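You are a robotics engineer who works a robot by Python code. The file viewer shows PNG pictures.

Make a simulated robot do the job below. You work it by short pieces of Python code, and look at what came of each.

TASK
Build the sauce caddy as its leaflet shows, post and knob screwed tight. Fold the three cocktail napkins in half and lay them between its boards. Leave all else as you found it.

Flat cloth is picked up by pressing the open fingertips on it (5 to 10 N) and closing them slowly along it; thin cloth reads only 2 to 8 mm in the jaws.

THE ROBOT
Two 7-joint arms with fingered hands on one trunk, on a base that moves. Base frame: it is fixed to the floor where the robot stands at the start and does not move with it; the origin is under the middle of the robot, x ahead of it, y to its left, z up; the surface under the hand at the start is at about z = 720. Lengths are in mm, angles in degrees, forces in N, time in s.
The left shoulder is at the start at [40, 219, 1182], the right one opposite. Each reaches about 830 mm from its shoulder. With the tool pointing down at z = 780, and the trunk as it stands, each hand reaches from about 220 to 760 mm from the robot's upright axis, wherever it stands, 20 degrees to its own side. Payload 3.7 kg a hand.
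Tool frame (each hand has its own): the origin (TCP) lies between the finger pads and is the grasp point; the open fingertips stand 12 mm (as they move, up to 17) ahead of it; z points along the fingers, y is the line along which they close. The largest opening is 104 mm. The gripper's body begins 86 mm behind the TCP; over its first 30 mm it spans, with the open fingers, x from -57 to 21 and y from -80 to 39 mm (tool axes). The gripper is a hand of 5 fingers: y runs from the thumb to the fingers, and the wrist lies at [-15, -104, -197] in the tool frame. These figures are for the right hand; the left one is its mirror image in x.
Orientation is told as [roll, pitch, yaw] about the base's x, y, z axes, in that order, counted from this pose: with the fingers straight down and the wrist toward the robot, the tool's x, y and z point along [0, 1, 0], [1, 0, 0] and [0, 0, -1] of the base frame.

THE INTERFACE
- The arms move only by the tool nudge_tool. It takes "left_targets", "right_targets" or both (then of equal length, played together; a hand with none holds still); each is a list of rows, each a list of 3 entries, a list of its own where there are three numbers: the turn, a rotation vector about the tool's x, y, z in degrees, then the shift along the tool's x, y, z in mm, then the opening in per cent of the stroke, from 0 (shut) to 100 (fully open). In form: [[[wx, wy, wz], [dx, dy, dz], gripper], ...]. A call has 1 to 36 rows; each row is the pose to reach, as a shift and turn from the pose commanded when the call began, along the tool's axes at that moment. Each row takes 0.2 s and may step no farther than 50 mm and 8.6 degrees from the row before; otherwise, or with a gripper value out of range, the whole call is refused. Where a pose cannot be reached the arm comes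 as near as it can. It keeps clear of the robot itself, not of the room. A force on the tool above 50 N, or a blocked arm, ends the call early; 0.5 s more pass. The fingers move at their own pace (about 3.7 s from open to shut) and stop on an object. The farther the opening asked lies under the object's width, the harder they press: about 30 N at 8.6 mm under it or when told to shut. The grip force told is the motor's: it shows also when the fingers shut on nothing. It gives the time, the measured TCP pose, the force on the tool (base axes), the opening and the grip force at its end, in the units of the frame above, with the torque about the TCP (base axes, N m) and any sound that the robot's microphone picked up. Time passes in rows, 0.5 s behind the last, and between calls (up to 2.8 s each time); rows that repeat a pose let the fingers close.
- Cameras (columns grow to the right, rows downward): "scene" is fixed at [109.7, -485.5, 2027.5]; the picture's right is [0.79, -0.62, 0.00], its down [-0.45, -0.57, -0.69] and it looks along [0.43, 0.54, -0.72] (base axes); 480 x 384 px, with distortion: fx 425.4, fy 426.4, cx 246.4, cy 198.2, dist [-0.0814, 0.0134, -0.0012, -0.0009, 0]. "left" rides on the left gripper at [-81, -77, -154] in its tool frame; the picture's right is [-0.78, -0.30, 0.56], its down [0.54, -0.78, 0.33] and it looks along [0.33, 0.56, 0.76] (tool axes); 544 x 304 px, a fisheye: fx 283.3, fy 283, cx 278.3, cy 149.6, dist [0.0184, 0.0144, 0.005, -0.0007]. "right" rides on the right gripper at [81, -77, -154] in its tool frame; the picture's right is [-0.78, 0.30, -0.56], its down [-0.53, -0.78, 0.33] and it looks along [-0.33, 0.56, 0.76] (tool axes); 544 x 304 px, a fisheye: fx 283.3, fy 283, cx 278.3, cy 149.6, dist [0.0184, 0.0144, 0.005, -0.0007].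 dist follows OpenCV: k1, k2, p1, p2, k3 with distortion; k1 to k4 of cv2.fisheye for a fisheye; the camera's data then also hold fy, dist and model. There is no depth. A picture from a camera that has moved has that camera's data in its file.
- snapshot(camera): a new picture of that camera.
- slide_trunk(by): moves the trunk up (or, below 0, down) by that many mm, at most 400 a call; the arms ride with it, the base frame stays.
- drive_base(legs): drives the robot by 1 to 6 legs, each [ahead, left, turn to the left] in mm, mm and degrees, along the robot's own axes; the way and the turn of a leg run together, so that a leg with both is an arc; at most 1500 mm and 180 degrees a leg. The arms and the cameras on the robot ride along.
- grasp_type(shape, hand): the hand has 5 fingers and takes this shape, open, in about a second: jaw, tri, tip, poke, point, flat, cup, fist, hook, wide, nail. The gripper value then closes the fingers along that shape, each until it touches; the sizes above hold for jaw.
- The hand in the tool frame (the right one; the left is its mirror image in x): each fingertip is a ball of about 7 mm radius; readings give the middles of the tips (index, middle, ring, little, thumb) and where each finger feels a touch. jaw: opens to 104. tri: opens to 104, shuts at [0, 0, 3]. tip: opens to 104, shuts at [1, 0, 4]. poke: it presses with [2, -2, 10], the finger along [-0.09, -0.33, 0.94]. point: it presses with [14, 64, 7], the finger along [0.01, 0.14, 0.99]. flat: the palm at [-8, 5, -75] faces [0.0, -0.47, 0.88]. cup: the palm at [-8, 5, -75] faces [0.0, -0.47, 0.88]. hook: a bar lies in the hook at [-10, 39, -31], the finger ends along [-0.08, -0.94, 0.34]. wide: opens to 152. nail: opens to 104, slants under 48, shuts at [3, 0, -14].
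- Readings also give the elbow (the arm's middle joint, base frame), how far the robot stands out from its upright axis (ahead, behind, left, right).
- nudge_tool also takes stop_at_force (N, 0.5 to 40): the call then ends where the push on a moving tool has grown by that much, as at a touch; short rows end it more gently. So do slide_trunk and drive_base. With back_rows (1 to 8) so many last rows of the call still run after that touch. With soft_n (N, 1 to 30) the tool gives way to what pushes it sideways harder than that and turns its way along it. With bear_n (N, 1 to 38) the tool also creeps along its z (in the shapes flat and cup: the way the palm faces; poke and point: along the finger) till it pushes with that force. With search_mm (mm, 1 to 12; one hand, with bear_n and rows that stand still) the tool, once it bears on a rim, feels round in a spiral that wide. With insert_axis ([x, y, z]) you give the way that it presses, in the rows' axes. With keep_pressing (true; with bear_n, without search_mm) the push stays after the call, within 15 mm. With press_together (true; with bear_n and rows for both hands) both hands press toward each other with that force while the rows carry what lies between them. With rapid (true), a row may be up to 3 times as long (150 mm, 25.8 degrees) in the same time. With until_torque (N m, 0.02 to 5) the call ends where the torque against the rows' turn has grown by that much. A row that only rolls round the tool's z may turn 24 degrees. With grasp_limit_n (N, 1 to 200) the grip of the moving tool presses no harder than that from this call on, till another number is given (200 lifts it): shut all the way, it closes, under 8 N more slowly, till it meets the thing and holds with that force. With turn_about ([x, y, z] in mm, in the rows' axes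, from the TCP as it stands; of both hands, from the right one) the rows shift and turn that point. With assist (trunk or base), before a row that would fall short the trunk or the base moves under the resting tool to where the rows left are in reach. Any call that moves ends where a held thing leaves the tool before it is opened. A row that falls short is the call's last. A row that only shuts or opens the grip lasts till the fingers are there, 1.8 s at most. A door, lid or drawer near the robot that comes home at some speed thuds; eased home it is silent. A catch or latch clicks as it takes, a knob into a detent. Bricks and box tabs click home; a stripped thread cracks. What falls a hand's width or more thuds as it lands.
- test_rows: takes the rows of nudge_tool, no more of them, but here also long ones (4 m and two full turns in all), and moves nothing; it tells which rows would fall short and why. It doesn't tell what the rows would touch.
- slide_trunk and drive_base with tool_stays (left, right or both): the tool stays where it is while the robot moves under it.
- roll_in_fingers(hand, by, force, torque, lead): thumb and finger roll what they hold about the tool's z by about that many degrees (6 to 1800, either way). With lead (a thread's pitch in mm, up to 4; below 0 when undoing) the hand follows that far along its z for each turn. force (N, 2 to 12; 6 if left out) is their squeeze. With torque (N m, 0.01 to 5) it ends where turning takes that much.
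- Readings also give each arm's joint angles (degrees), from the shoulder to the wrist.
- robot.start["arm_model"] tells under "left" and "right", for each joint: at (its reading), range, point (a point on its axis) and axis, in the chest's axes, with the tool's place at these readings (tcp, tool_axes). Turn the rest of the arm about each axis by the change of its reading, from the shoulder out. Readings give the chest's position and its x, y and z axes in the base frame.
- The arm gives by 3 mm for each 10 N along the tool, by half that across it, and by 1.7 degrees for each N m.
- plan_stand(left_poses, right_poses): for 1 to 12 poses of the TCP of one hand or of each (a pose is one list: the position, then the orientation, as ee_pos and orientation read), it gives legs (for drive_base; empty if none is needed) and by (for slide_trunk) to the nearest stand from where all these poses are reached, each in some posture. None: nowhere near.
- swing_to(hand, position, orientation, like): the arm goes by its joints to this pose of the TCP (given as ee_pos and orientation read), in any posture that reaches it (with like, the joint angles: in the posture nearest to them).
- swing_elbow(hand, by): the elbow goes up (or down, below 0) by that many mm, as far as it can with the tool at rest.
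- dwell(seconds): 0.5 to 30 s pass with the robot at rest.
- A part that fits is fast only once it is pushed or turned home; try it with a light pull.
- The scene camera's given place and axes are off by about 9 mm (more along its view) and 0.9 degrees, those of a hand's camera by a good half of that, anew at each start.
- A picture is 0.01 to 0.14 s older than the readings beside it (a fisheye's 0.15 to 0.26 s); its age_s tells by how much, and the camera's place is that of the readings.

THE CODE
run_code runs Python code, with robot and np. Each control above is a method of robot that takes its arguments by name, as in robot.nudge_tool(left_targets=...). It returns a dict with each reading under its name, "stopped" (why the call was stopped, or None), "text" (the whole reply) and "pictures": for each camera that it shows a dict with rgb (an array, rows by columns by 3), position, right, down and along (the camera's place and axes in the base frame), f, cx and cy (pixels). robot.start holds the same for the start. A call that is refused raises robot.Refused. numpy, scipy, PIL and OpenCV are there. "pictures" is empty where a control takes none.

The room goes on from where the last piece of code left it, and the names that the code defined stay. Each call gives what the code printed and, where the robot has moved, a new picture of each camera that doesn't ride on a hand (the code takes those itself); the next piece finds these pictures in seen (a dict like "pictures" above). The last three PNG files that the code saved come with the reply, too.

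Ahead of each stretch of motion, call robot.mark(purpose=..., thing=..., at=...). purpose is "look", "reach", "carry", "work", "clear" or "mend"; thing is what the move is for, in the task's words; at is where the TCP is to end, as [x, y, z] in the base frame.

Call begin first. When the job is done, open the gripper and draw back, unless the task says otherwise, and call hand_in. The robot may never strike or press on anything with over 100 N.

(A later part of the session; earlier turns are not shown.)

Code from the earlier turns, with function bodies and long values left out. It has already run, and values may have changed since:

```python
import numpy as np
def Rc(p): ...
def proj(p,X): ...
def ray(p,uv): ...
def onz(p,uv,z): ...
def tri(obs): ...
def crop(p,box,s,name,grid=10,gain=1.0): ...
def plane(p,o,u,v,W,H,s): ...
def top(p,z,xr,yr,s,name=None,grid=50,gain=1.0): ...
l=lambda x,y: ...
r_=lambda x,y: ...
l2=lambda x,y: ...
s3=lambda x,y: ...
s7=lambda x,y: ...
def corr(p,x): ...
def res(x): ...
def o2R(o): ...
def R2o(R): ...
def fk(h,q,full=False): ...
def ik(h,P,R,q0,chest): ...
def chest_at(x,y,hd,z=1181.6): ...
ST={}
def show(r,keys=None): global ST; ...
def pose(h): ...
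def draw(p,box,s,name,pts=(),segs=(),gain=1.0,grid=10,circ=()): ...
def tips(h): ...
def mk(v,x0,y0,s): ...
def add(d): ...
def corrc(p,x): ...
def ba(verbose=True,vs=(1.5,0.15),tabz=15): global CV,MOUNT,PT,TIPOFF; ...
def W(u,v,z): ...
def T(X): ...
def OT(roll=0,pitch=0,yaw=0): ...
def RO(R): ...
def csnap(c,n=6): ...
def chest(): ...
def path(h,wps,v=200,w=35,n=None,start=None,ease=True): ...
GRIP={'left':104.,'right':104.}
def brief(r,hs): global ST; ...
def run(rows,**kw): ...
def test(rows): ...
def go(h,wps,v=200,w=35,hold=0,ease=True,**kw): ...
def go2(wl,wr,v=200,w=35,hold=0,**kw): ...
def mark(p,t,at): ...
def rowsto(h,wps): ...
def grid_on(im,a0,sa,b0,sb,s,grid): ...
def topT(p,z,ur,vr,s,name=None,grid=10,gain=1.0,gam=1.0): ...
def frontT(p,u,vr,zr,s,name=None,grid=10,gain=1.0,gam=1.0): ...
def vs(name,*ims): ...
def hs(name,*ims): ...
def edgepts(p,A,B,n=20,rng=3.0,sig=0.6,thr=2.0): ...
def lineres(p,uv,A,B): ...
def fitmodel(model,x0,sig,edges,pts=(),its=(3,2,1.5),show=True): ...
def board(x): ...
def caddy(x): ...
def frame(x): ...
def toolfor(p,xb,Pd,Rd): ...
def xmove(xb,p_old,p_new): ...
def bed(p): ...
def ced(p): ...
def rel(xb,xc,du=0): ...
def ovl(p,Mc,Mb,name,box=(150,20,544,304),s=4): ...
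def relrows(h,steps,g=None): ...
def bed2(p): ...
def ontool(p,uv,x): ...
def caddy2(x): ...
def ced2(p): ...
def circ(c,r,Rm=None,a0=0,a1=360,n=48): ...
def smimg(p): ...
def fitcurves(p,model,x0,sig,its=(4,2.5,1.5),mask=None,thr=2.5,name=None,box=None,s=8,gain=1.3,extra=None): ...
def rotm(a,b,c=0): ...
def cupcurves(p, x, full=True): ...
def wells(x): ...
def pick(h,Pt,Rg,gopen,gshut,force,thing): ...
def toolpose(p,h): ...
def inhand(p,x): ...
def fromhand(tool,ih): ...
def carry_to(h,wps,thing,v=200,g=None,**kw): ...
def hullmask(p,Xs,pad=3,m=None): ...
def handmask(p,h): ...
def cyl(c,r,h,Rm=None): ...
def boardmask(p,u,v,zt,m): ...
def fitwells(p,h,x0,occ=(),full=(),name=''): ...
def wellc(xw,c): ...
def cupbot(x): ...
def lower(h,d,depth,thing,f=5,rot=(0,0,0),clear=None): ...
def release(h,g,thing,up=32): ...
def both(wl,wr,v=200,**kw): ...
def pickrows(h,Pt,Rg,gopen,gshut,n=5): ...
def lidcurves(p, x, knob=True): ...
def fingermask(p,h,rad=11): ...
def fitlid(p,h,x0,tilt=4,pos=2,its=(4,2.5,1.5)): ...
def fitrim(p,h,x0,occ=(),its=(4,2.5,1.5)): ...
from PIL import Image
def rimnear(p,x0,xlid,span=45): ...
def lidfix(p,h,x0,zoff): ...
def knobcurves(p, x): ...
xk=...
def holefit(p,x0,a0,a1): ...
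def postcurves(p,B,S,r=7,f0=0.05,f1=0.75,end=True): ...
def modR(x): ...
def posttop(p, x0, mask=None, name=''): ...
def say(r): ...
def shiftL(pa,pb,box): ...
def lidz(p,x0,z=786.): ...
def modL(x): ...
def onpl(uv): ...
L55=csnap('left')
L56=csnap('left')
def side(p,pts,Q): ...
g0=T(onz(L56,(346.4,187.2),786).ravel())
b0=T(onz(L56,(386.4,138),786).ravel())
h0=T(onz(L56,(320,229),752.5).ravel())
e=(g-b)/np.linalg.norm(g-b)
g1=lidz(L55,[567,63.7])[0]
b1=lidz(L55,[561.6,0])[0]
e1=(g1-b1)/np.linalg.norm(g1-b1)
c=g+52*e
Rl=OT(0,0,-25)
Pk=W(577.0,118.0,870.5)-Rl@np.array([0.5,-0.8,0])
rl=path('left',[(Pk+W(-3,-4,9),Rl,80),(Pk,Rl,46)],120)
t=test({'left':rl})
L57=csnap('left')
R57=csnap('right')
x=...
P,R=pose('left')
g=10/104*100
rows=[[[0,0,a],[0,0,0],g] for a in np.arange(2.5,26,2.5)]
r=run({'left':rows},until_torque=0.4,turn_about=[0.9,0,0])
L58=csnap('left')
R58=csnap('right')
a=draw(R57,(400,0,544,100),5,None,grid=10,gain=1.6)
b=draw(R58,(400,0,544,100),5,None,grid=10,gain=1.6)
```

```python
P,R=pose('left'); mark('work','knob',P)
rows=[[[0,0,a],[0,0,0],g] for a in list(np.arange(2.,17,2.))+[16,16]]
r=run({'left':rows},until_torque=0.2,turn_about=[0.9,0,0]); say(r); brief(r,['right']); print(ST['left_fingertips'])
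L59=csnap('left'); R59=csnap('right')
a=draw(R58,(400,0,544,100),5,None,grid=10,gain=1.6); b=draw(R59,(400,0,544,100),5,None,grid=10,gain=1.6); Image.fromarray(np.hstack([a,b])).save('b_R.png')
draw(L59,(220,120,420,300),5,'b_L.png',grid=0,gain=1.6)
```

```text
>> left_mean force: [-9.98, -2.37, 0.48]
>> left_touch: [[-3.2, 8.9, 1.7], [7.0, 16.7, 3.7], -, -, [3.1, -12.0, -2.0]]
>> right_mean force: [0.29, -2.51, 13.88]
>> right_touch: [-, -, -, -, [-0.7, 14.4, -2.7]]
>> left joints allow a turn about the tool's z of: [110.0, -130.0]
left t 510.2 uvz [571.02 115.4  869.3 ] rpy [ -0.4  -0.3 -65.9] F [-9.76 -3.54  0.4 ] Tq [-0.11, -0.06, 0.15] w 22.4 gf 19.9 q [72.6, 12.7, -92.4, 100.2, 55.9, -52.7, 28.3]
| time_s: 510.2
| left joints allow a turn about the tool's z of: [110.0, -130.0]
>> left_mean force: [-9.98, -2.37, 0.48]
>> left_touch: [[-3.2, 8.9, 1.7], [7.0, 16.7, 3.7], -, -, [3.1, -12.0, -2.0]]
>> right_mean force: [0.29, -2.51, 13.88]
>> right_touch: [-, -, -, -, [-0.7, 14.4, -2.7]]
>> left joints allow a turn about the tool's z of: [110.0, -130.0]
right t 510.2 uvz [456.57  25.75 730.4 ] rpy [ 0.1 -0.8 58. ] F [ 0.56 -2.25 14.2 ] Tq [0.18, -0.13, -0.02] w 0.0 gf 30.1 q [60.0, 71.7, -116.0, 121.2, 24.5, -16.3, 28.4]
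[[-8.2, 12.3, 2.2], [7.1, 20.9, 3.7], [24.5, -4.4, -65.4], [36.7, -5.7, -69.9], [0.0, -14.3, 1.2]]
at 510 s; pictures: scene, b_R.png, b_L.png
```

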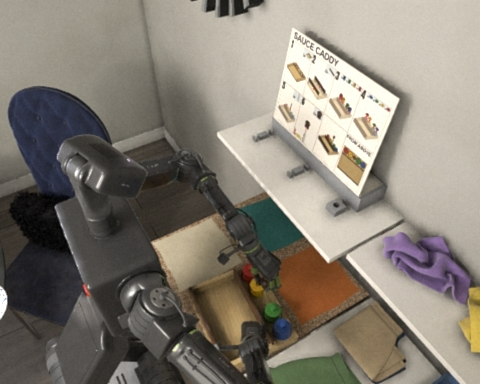

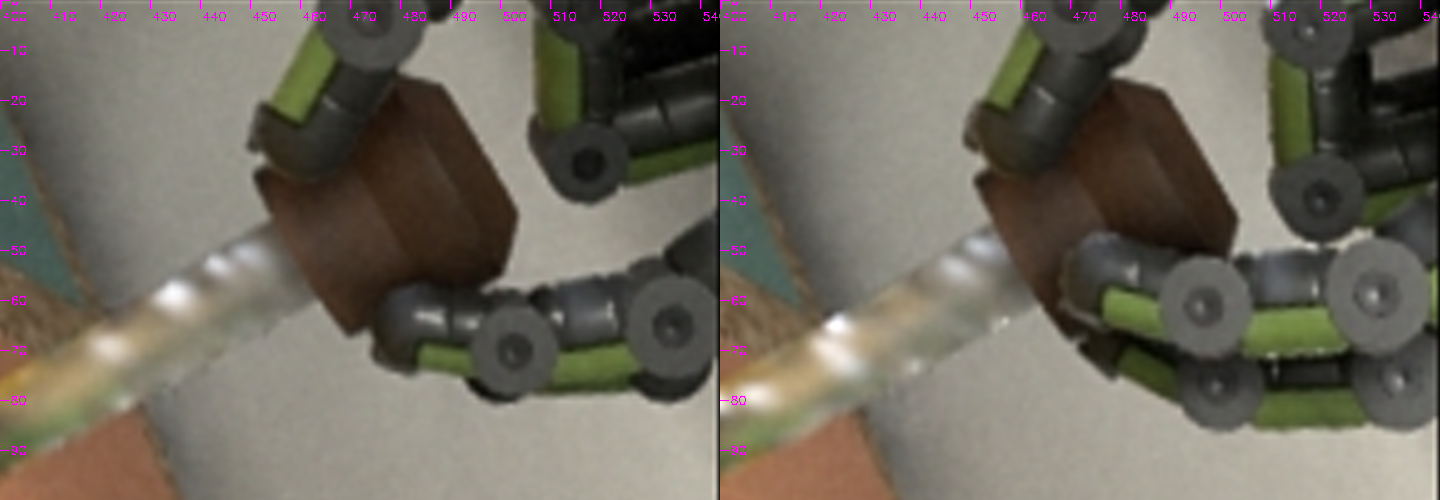

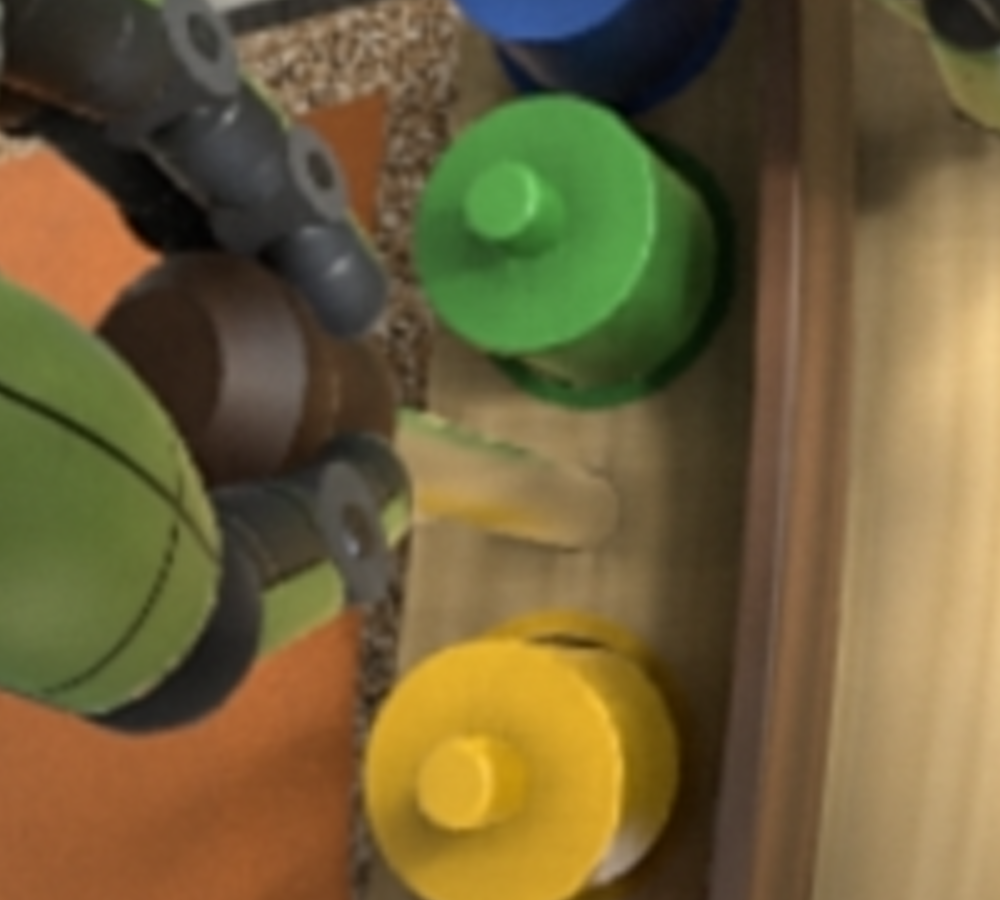

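```python
P,R=pose('left'); mark('clear','knob',P+[0,0,50])
rl=relrows('left',[([0,0,0],[0,0,0],38),([0,0,1],[0,0,0],50),([0,0,12],[0,0,3],54),([0,0,30],[0,0,8],54),([-4,6,50],[0,0,14],54)])
r=run({'left':rl}); say(r)
P,R=pose('right'); mark('clear','sauce caddy',P+[0,0,70])
rr=relrows('right',[([0,0,10],[0,0,0],0),([0,0,30],[0,0,-4],6),([0,3,52],[0,0,-10],16),([0,8,72],[0,0,-16],26)])
r=run({'right':rr})
L60=csnap('left'); R60=csnap('right'); S60=csnap('scene')
draw(L60,(0,0,544,304),2.5,'b_L.png',grid=0,gain=1.3); draw(R60,(0,0,544,304),2.5,'b_R.png',grid=0,gain=1.3)
print(ST['right_fingertips'])
draw(S60,(0,60,400,384),3.4,'b_S.png',grid=20,gain=1.3)
```

```text
>> right_touch: [-, -, -, -, [-0.2, 15.0, -1.9]]
>> left joints allow a turn about the tool's z of: [140.0, -120.0]
left t 513.5 uvz [572.76 122.95 920.7 ] rpy [ -0.1  -0.2 -52. ] F [ 0.01 -0.1   0.2 ] Tq [0.01, -0.01, 0.0] w 53.8 gf 0.0 q [75.7, 12.4, -87.6, 107.3, 50.2, -66.2, 46.9]
| time_s: 513.5
| left joints allow a turn about the tool's z of: [140.0, -120.0]
>> right joints allow a turn about the tool's z of: [80.0, -10.0]
right t 515.5 uvz [456.27  34.37 796.1 ] rpy [ 0.   0.  42.2] F [ 0.23 -0.28  0.  ] Tq [0.04, 0.04, 0.03] w 27.5 gf 0.1 q [56.7, 78.1, -105.7, 136.9, 17.1, -34.9, 47.9]
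[[0.2, 22.7, 5.2], [-9.4, -3.3, -47.1], [-25.1, -7.4, -55.9], [-35.8, -8.4, -61.1], [-1.2, -22.2, 2.7]]
at 516 s; pictures: scene, b_L.png, b_R.png, b_S.png
```

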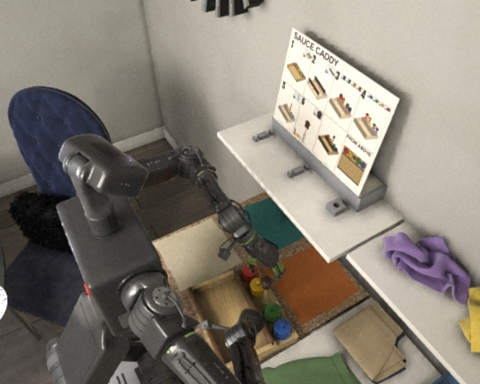

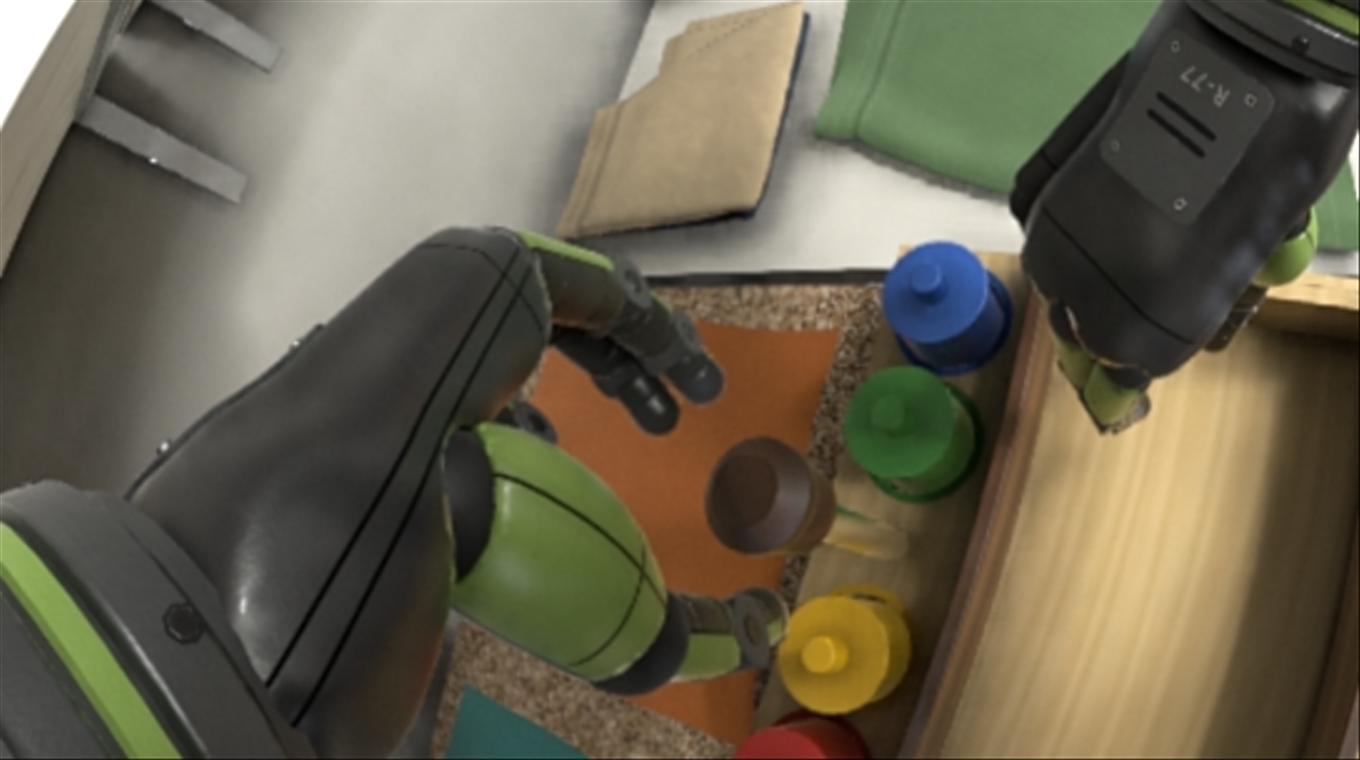

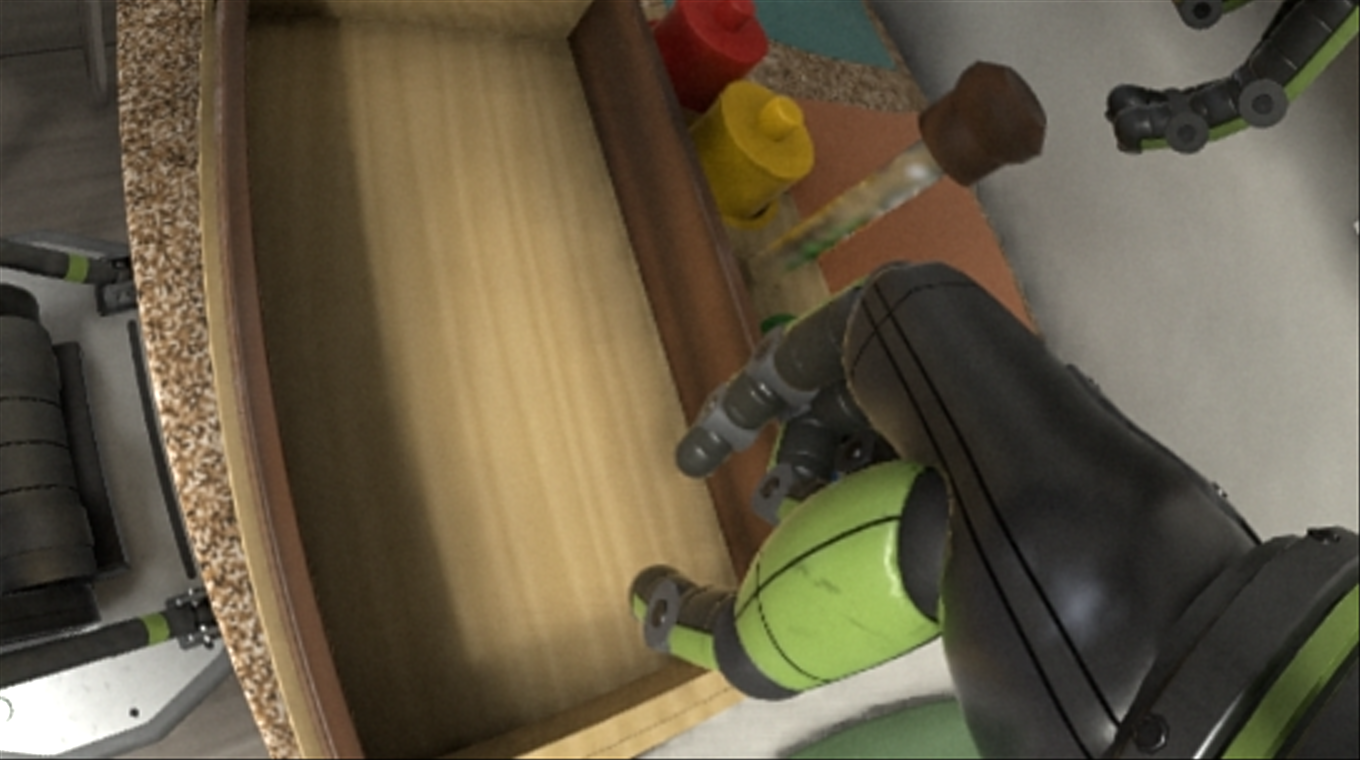

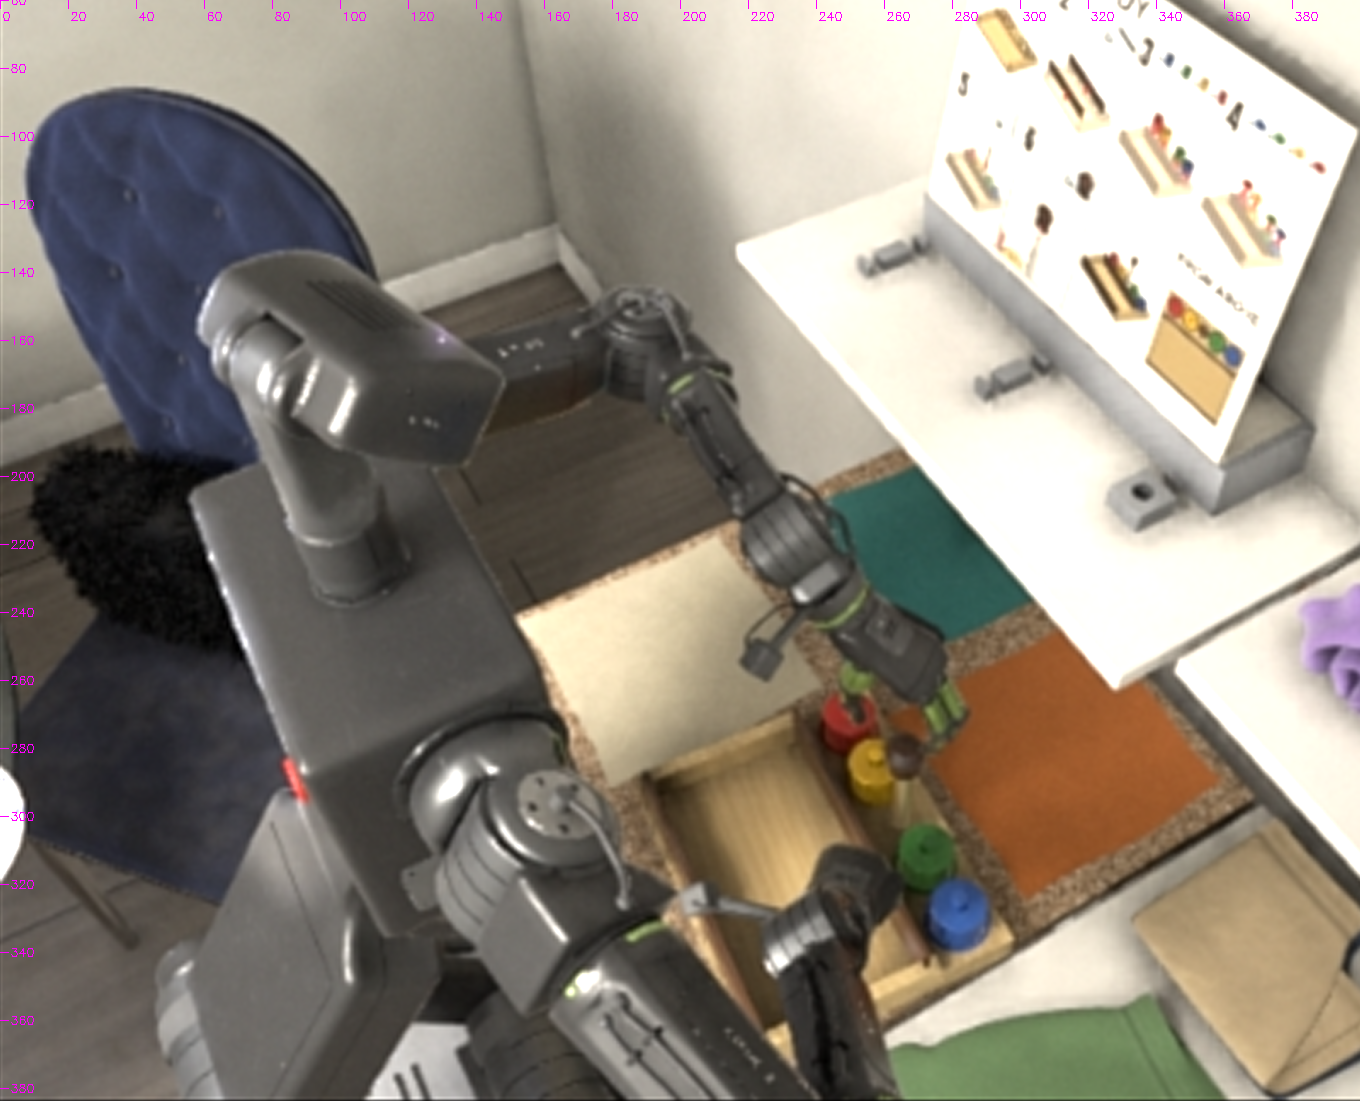

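```python
for nm,uv,z in [('leg foot',(39,338),0),('seat fl',(4,280),460),('seat edge',(64,325),460),('seat e2',(8,306),430),('back',(110,140),800),('fur',(70,255),480)]:
    print(nm,T(onz(S60,uv,z).ravel()))
def poses_pinch(u,v,z=735,s=96,yaw=8,rot=0,pitch=0):
    d=np.array([-np.sin(np.radians(rot)),np.cos(np.radians(rot))])*s
    return {'left':(W(u+d[0],v+d[1],z),OT(0,pitch,rot-yaw)),'right':(W(u-d[0],v-d[1],z),OT(0,pitch,rot+yaw))}
KEY={'cream':poses_pinch(477,439),'cream up':poses_pinch(477,439,930),'teal':poses_pinch(766,421,rot=-3),'orange':poses_pinch(765,121),'over':poses_pinch(610,121,1020),'in1':poses_pinch(495,120,920,rot=-4),'in2':poses_pinch(450,123,810,rot=-4),'in3':poses_pinch(405,126,760,rot=-4)}
q0={'left':np.array([70,30,-85,115,35,-65,55.]),'right':np.array([70,50,-100,125,30,-55,60.])}
for bu,bv,hd in [(178,240,-6.4),(140,240,-6.4),(120,240,-6.4),(120,215,-6.4),(100,240,-6.4),(120,270,-6.4)]:
    B=W(bu,bv,0); print('base',bu,bv)
    for k,ps in KEY.items():
        s=''
        for dz in (50,0,-80,-160):
            ch=chest_at(B[0],B[1],hd,1181+dz); o=[]
            for h in ps:
                q,e,el=ik(h,ps[h][0],ps[h][1],q0[h],ch); o.append('%3d'%q[3] if e<2 else ' X ')
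            s+='  dz%4d: '%dz+' '.join(o)
        print('  %-9s'%k,s)
```

```text
leg foot [-286.31  875.12    0.  ]
seat fl [-258.46  923.25  460.  ]
seat edge [-80.39 574.78 460.  ]
seat e2 [-275.09  804.72  430.  ]
back [ 396.61 1152.77  800.  ]
fur [ 38.   887.72 480.  ]
base 178 240
  cream       dz  50: 116  93  dz   0: 125 101  dz -80: 138 112  dz-160:  X  118
  cream up    dz  50:  X  117  dz   0:  X  120  dz -80:  X  121  dz-160:  X  117
  teal        dz  50:  58  27  dz   0:  68  45  dz -80:  79  59  dz-160:  86  67
  orange      dz  50:  45  64  dz   0:  57  73  dz -80:  69  84  dz-160:  76  91
  over        dz  50: 115 130  dz   0: 114 130  dz -80: 110 125  dz-160: 103 117
  in1         dz  50: 128  X   dz   0: 131  X   dz -80: 133  X   dz-160: 130  X 
  in2         dz  50: 121 138  dz   0: 128  X   dz -80: 136  X   dz-160: 139  X 
  in3         dz  50: 117 132  dz   0: 125  X   dz -80: 136  X   dz-160:  X   X 
base 140 240
  cream       dz  50: 112  89  dz   0: 121  97  dz -80: 132 108  dz-160: 140 114
  cream up    dz  50: 139 113  dz   0:  X  116  dz -80:  X  116  dz-160: 139 113
  teal        dz  50:  41  X   dz   0:  54  18  dz -80:  67  44  dz-160:  74  53
  orange      dz  50:  18  50  dz   0:  40  61  dz -80:  56  73  dz-160:  64  80
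  over        dz  50: 107 122  dz   0: 107 121  dz -80: 103 117  dz-160:  95 109
  in1         dz  50: 123  X   dz   0: 126  X   dz -80: 127  X   dz-160: 124  X 
  in2         dz  50: 117 133  dz   0: 123  X   dz -80: 131  X   dz-160: 134  X 
  in3         dz  50: 114 129  dz   0: 122 138  dz -80: 132  X   dz-160: 139  X 
base 120 240
  cream       dz  50: 109  86  dz   0: 118  95  dz -80: 129 105  dz-160: 137 111
  cream up    dz  50: 136 110  dz   0: 139 113  dz -80: 140 114  dz-160: 136 110
  teal        dz  50:  28  X   dz   0:  45  X   dz -80:  59  32  dz-160:  67  44
  orange      dz  50:  X   40  dz   0:  27  53  dz -80:  47  66  dz-160:  56  73
  over        dz  50: 103 117  dz   0: 103 117  dz -80:  99 113  dz-160:  91 105
  in1         dz  50: 120 138  dz   0: 123  X   dz -80: 124  X   dz-160: 121 140
  in2         dz  50: 114 131  dz   0: 121 139  dz -80: 128  X   dz-160: 132  X 
  in3         dz  50: 112 127  dz   0: 120 136  dz -80: 130  X   dz-160: 137  X 
base 120 215
  cream       dz  50: 107  81  dz   0: 116  90  dz -80: 127 100  dz-160: 135 107
  cream up    dz  50: 134 106  dz   0: 137 108  dz -80: 138 109  dz-160: 134 106
  teal        dz  50:  22  X   dz   0:  42  X   dz -80:  57  20  dz-160:  65  36
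  orange      dz  50:  X   40  dz   0:  34  53  dz -80:  52  66  dz-160:  60  73
  over        dz  50: 106 117  dz   0: 106 117  dz -80: 102 113  dz-160:  94 105
  in1         dz  50: 123 138  dz   0: 126  X   dz -80: 127  X   dz-160: 124 140
  in2         dz  50: 117 131  dz   0: 124 139  dz -80: 132  X   dz-160: 135  X 
  in3         dz  50: 115 127  dz   0: 123 136  dz -80: 134  X   dz-160: 140  X 
base 100 240
  cream       dz  50: 106  83  dz   0: 115  92  dz -80: 126 102  dz-160: 134 109
  cream up    dz  50: 133 108  dz   0: 136 110  dz -80: 137 111  dz-160: 132 108
  teal        dz  50:  X   X   dz   0:  33  X   dz -80:  51  X   dz-160:  59  32
  orange      dz  50:  X   25  dz   0:  X   43  dz -80:  36  58  dz-160:  47  66
  over        dz  50:  98 113  dz   0:  98 112  dz -80:  94 108  dz-160:  87 101
  in1         dz  50: 116 134  dz   0: 119 138  dz -80: 120 140  dz-160: 118 136
  in2         dz  50: 112 128  dz   0: 118 136  dz -80: 125  X   dz-160: 128  X 
  in3         dz  50: 110 125  dz   0: 118 134  dz -80: 128  X   dz-160: 134  X 
base 120 270
  cream       dz  50: 111  91  dz   0: 120 100  dz -80: 131 110  dz-160: 139 117
  cream up    dz  50: 138 116  dz   0:  X  118  dz -80:  X  119  dz-160: 138 116
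  teal        dz  50:  31  X   dz   0:  47  10  dz -80:  61  42  dz-160:  69  52
  orange      dz  50:  X   38  dz   0:   7  52  dz -80:  40  65  dz-160:  51  72
  over        dz  50:  99 116  dz   0:  98 116  dz -80:  95 112  dz-160:  87 104
  in1         dz  50: 115 137  dz   0: 118  X   dz -80: 119  X   dz-160: 117 139
  in2         dz  50: 110 130  dz   0: 117 138  dz -80: 124  X   dz-160: 127  X 
  in3         dz  50: 108 126  dz   0: 116 136  dz -80: 126  X   dz-160: 132  X
at 516 s; pictures: none, as the robot has not moved
```

```python
mark('reach','cream napkin',W(477,343,760))
r=robot.slide_trunk(by=50); say(r); brief(r,['left','right'])
r=robot.drive_base(legs=[[-60,-30,0]]); say(r); brief(r,['left','right']); print(ST['robot x, y, heading'],T(np.r_[ST['robot x, y, heading'][:2],0]),ST['chest position'])
r=robot.grasp_type(shape='tri',hand='right'); brief(r,['right']); GRIP['right']=104
S61=csnap('scene'); L61=csnap('left'); R61=csnap('right')
topT(S61,723,(320,930),(-60,600),2,'b_S.png',grid=50,gain=1.1)
draw(L61,(0,0,544,304),2.5,'b_L.png',grid=0,gain=1.3)
```

```text
| time_s: 516.7
left t 516.7 uvz [572.75 123.05 968.7 ] rpy [ -0.1  -0.2 -52.1] F [0.  0.  0.3] Tq [0.01, 0.02, 0.02] w 53.8 gf 0.0 q [75.9, 12.5, -88.4, 107.4, 49.9, -65.6, 47.4]
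right t 516.7 uvz [456.03  33.84 844.5 ] rpy [ 0.   0.  42.2] F [0.3  0.03 0.2 ] Tq [0.0, 0.06, 0.01] w 27.5 gf 0.0 q [56.2, 77.9, -105.9, 136.6, 16.0, -34.7, 48.5]
| time_s: 518.3
left t 518.3 uvz [511.56  89.89 970.4 ] rpy [  0.   -0.2 -52.1] F [-0.33  0.26  0.3 ] Tq [-0.03, -0.04, 0.01] w 53.8 gf 0.1 q [76.0, 12.4, -88.3, 107.3, 50.1, -65.6, 47.2]
right t 518.3 uvz [394.54   1.56 845.5 ] rpy [ 0.  -0.1 42.2] F [ 0.53 -0.24  0.2 ] Tq [0.04, 0.1, 0.05] w 27.5 gf 0.1 q [56.4, 77.9, -105.8, 136.6, 16.3, -34.8, 48.4]
[137.0, 191.4, -6.5] [114.09 205.88   0.  ] [139.5, 191.2, 1233.5]
right t 519.2 uvz [396.25   2.36 845.1 ] rpy [ 0.   0.  42.2] F [ 0.12 -0.19  0.1 ] Tq [0.02, 0.04, 0.02] w 94.1 gf 0.0 q [56.3, 78.0, -105.8, 136.6, 16.1, -34.7, 48.5]
at 519 s; pictures: scene, b_S.png, b_L.png
```

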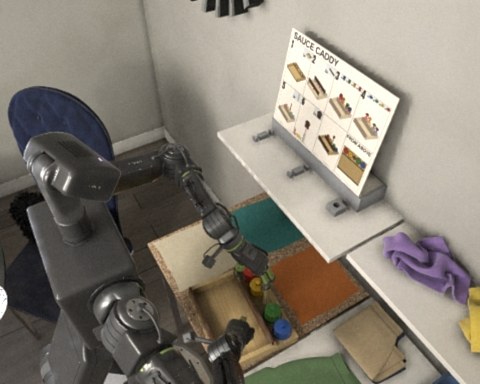

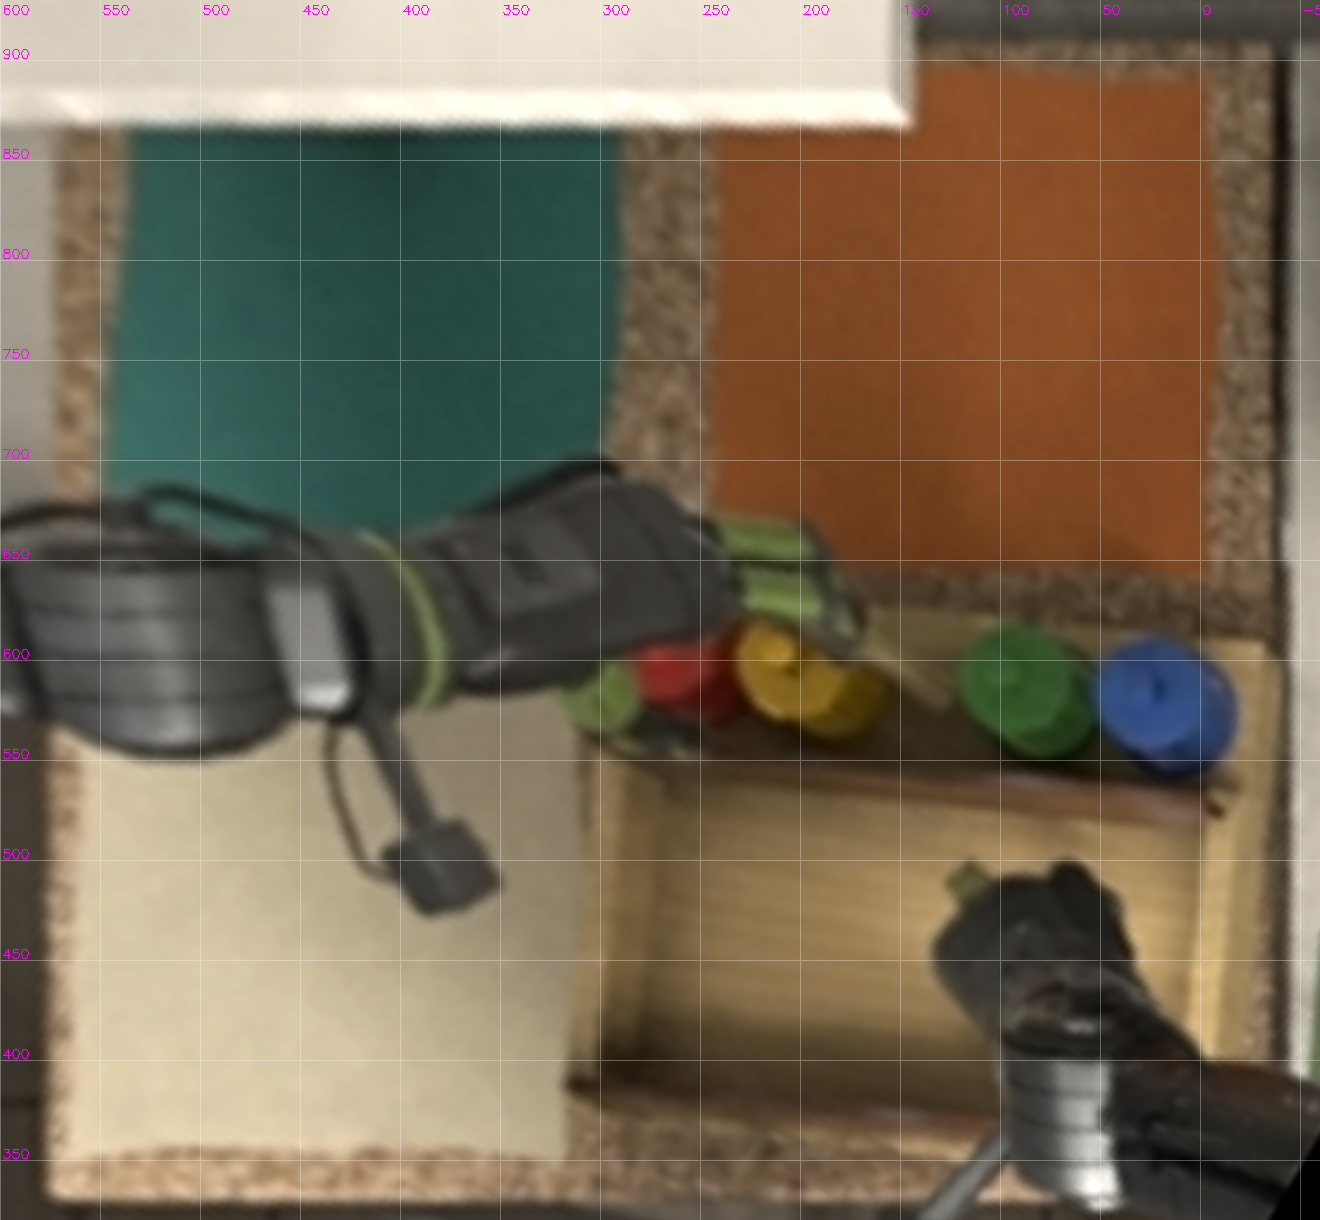

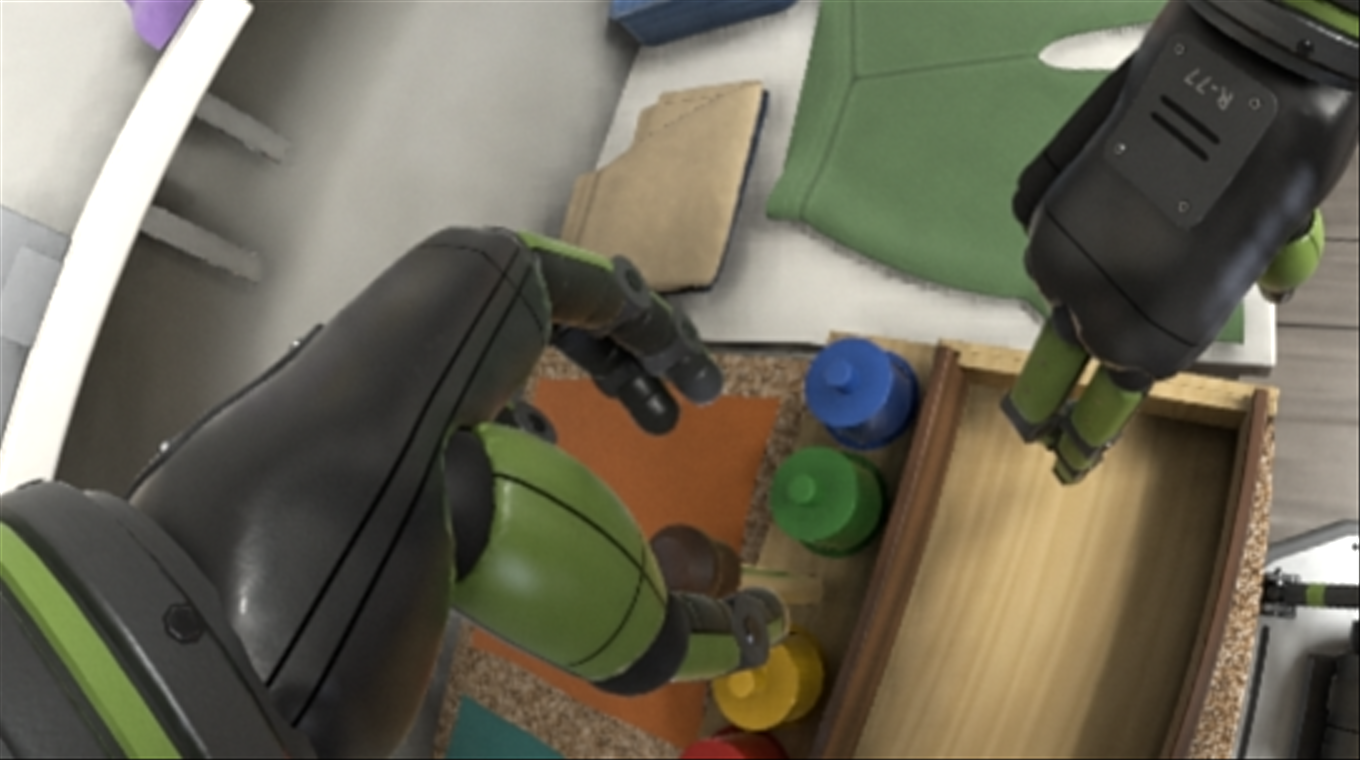

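```python
ps=poses_pinch(477,440,780,s=97,yaw=8)
wl=[(W(495,260,955),OT(0,0,-36),46),(W(480,500,860),OT(0,0,-14),38),(ps['left'][0],ps['left'][1],34)]
wr=[(W(420,50,848),OT(0,0,36),85),(W(460,200,845),OT(0,0,20),60),(W(476,320,825),OT(0,0,10),42),(ps['right'][0],ps['right'][1],34)]
mark('reach','cream napkin',ps['right'][0])
r=both(wl,wr,200)
L62=csnap('left'); R62=csnap('right')
a=topT(L62,722,(320,640),(270,600),2.2,None,grid=50,gain=1.1); b=topT(R62,722,(320,640),(270,600),2.2,None,grid=50,gain=1.1); Image.fromarray(np.hstack([a,b])).save('b_S.png')
draw(L62,(0,0,544,304),2,'b_L.png',grid=0,gain=1.1); draw(R62,(0,0,544,304),2,'b_R.png',grid=0,gain=1.1)
```

```text
>> left joints allow a turn about the tool's z of: [20.0, -130.0]
>> right joints allow a turn about the tool's z of: [30.0, -80.0]
left t 523.7 uvz [477.14 537.   780.3 ] rpy [-0.1  0.1 -8.1] F [0.19 0.12 0.1 ] Tq [-0.03, 0.03, 0.0] w 33.0 gf 0.1 q [43.1, 76.1, -92.7, 114.9, 6.8, -34.0, 78.7]
right t 523.7 uvz [477.03 342.2  781.  ] rpy [-0.1  0.2  8.2] F [ 0.13 -0.29  0.2 ] Tq [0.05, 0.03, 0.03] w 32.3 gf 0.0 q [43.4, -1.3, -93.0, 89.0, 6.6, -85.2, 86.6]
at 524 s; pictures: scene, b_S.png, b_L.png, b_R.png
```

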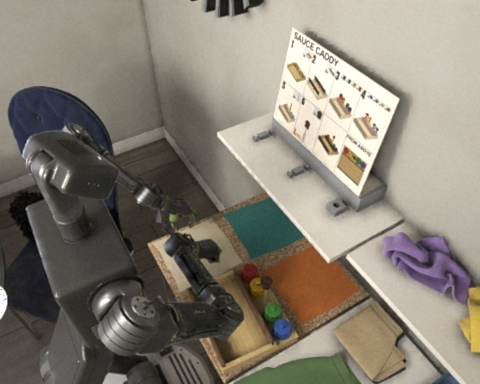

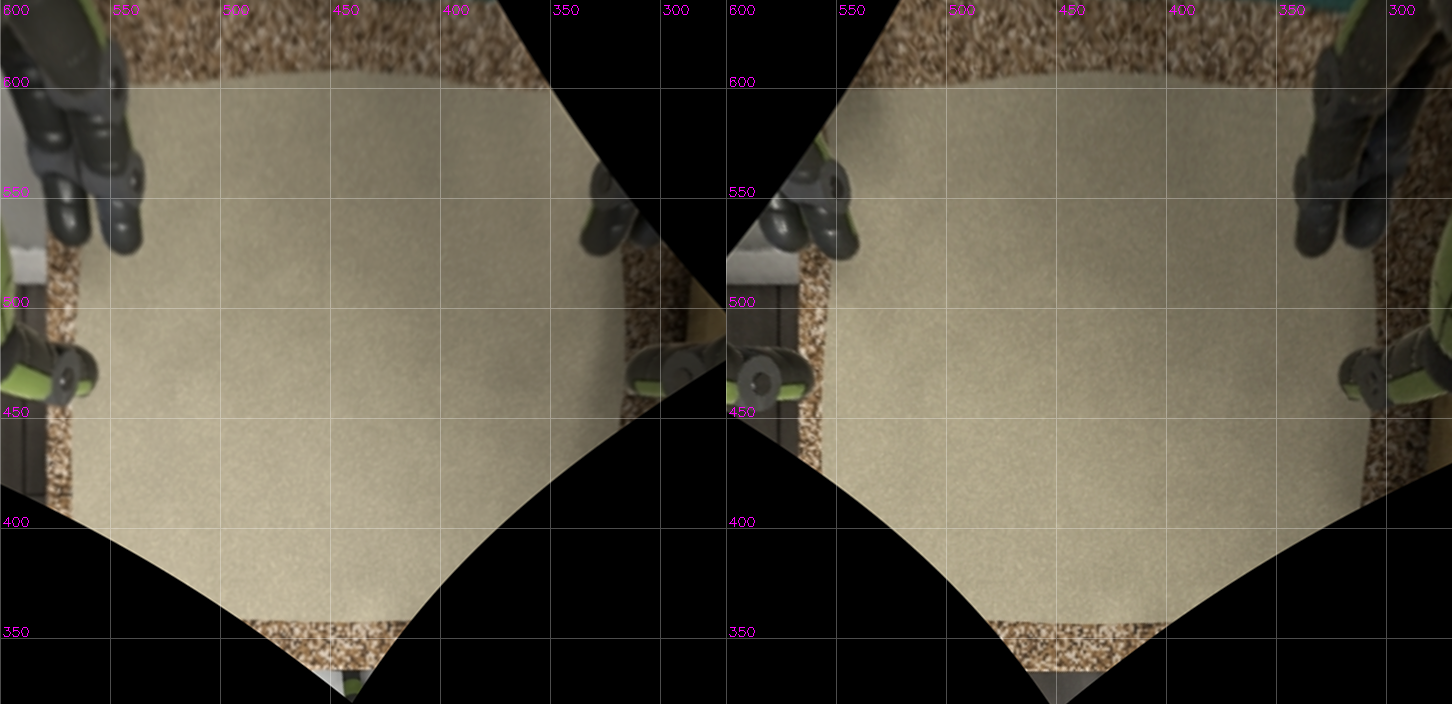

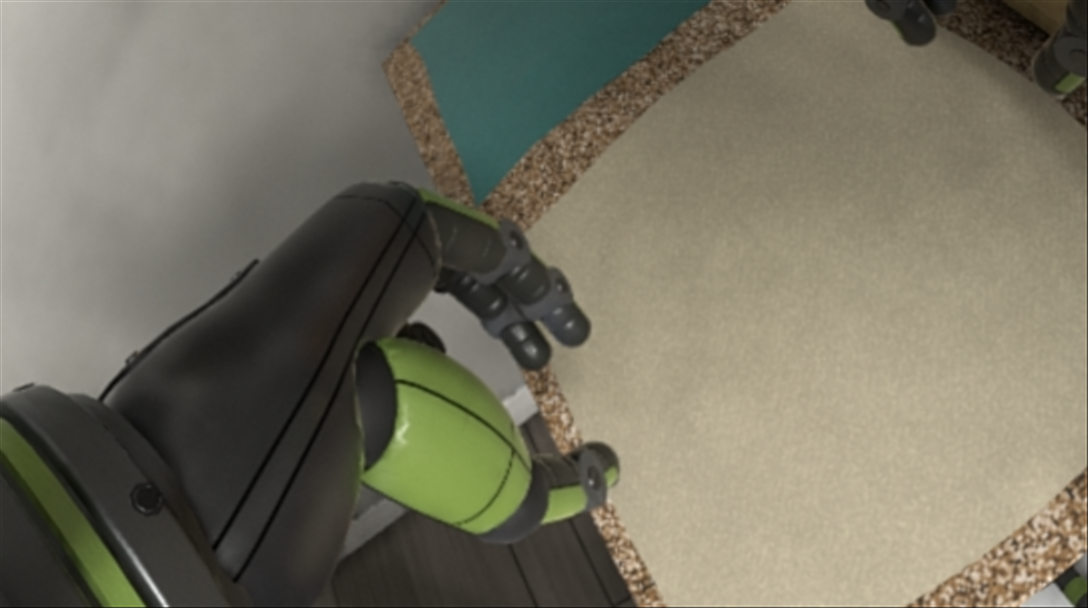

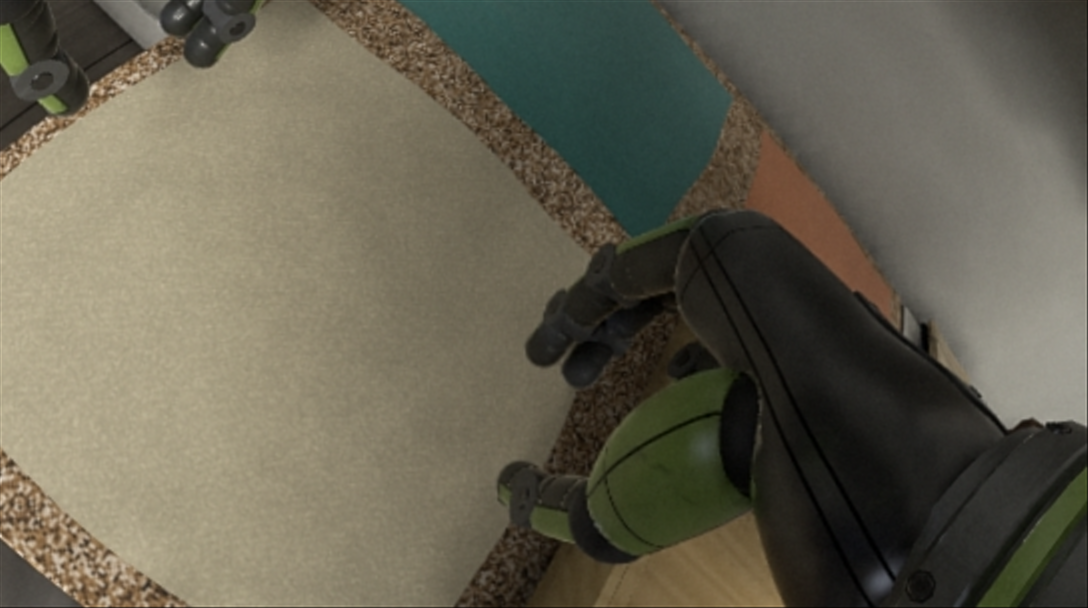

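```python
def pinch2(tl,tr,thing,g0=40,f=7,lim=15,zc=738):
    mark('reach',thing,W(tr[0],tr[1],zc-4))
    w={}
    for h,t in (('left',tl),('right',tr)):
        P,R=pose(h); R=t[2] if len(t)>2 else R; w[h]=[(W(t[0],t[1],zc+12),R,g0),(W(t[0],t[1],zc),R,g0)]
    both(w['left'],w['right'],110)
    gs=[g0]*7+list(np.arange(g0-4.5,12,-4.5))+[0,0,0]
    rows=[[[0,0,0],[0,0,0],g/104*100] for g in gs]
    mark('work',thing,W(tr[0],tr[1],zc-4))
    r=run({'left':rows,'right':rows},bear_n=f,grasp_limit_n=lim); print(ST['left_fingertips'],ST['right_fingertips']); return r
r=pinch2((476,534),(475.5,337),'cream napkin')
L63=csnap('left'); R63=csnap('right')
draw(L63,(0,0,544,304),2.4,'b_L.png',grid=0,gain=1.1); draw(R63,(0,0,544,304),2.4,'b_R.png',grid=0,gain=1.1)
```

```text
>> left joints allow a turn about the tool's z of: [310.0, -140.0]
>> right joints allow a turn about the tool's z of: [30.0, -70.0]
left t 525.1 uvz [476.59 533.92 737.6 ] rpy [-0.1  0.2 -8.1] F [ 0.11 -0.09  0.6 ] Tq [0.02, 0.05, 0.03] w 38.7 gf 0.1 q [40.5, 70.7, -94.9, 107.9, -1.5, -32.2, 86.1]
right t 525.1 uvz [475.16 336.64 736.9 ] rpy [-0.2  0.2  8.2] F [ 0.12 -0.19  0.1 ] Tq [0.04, 0.03, 0.02] w 38.7 gf 0.1 q [40.2, -1.2, -94.9, 82.8, 3.3, -79.0, 88.1]
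>> left_mean force: [0.24, -0.1, 5.09]
>> right_mean force: [0.78, -0.53, 4.9]
>> left joints allow a turn about the tool's z of: [310.0, -150.0]
>> right joints allow a turn about the tool's z of: [30.0, -70.0]
>> stopped in row 12 (right hand): the held thing left the tool; the commanded pose is now the measured one
left t 528.4 uvz [477.81 532.95 729.7 ] rpy [-0.3 -0.2 -8.2] F [-0.08 -0.21  0.3 ] Tq [0.01, 0.01, 0.02] w 13.8 gf 14.7 q [39.1, 69.7, -94.0, 106.2, -3.2, -31.3, 87.4]
right t 528.4 uvz [477.07 338.38 728.2 ] rpy [ 0.  -0.4  8.1] F [ 0.42 -0.15  0.2 ] Tq [0.03, 0.07, 0.03] w 13.8 gf 14.9 q [39.4, -1.7, -95.1, 80.7, 2.0, -77.4, 88.6]
[[-8.3, 11.1, 2.1], [9.7, 8.9, 0.5], [24.6, -7.6, -62.5], [36.0, -6.8, -68.3], [-2.5, 1.4, -3.2]] [[8.3, 12.4, 2.8], [-9.0, 8.8, 1.3], [-25.3, -7.0, -59.5], [-37.5, -6.8, -64.8], [1.2, -1.8, -1.2]]
at 529 s; pictures: scene, b_L.png, b_R.png
```

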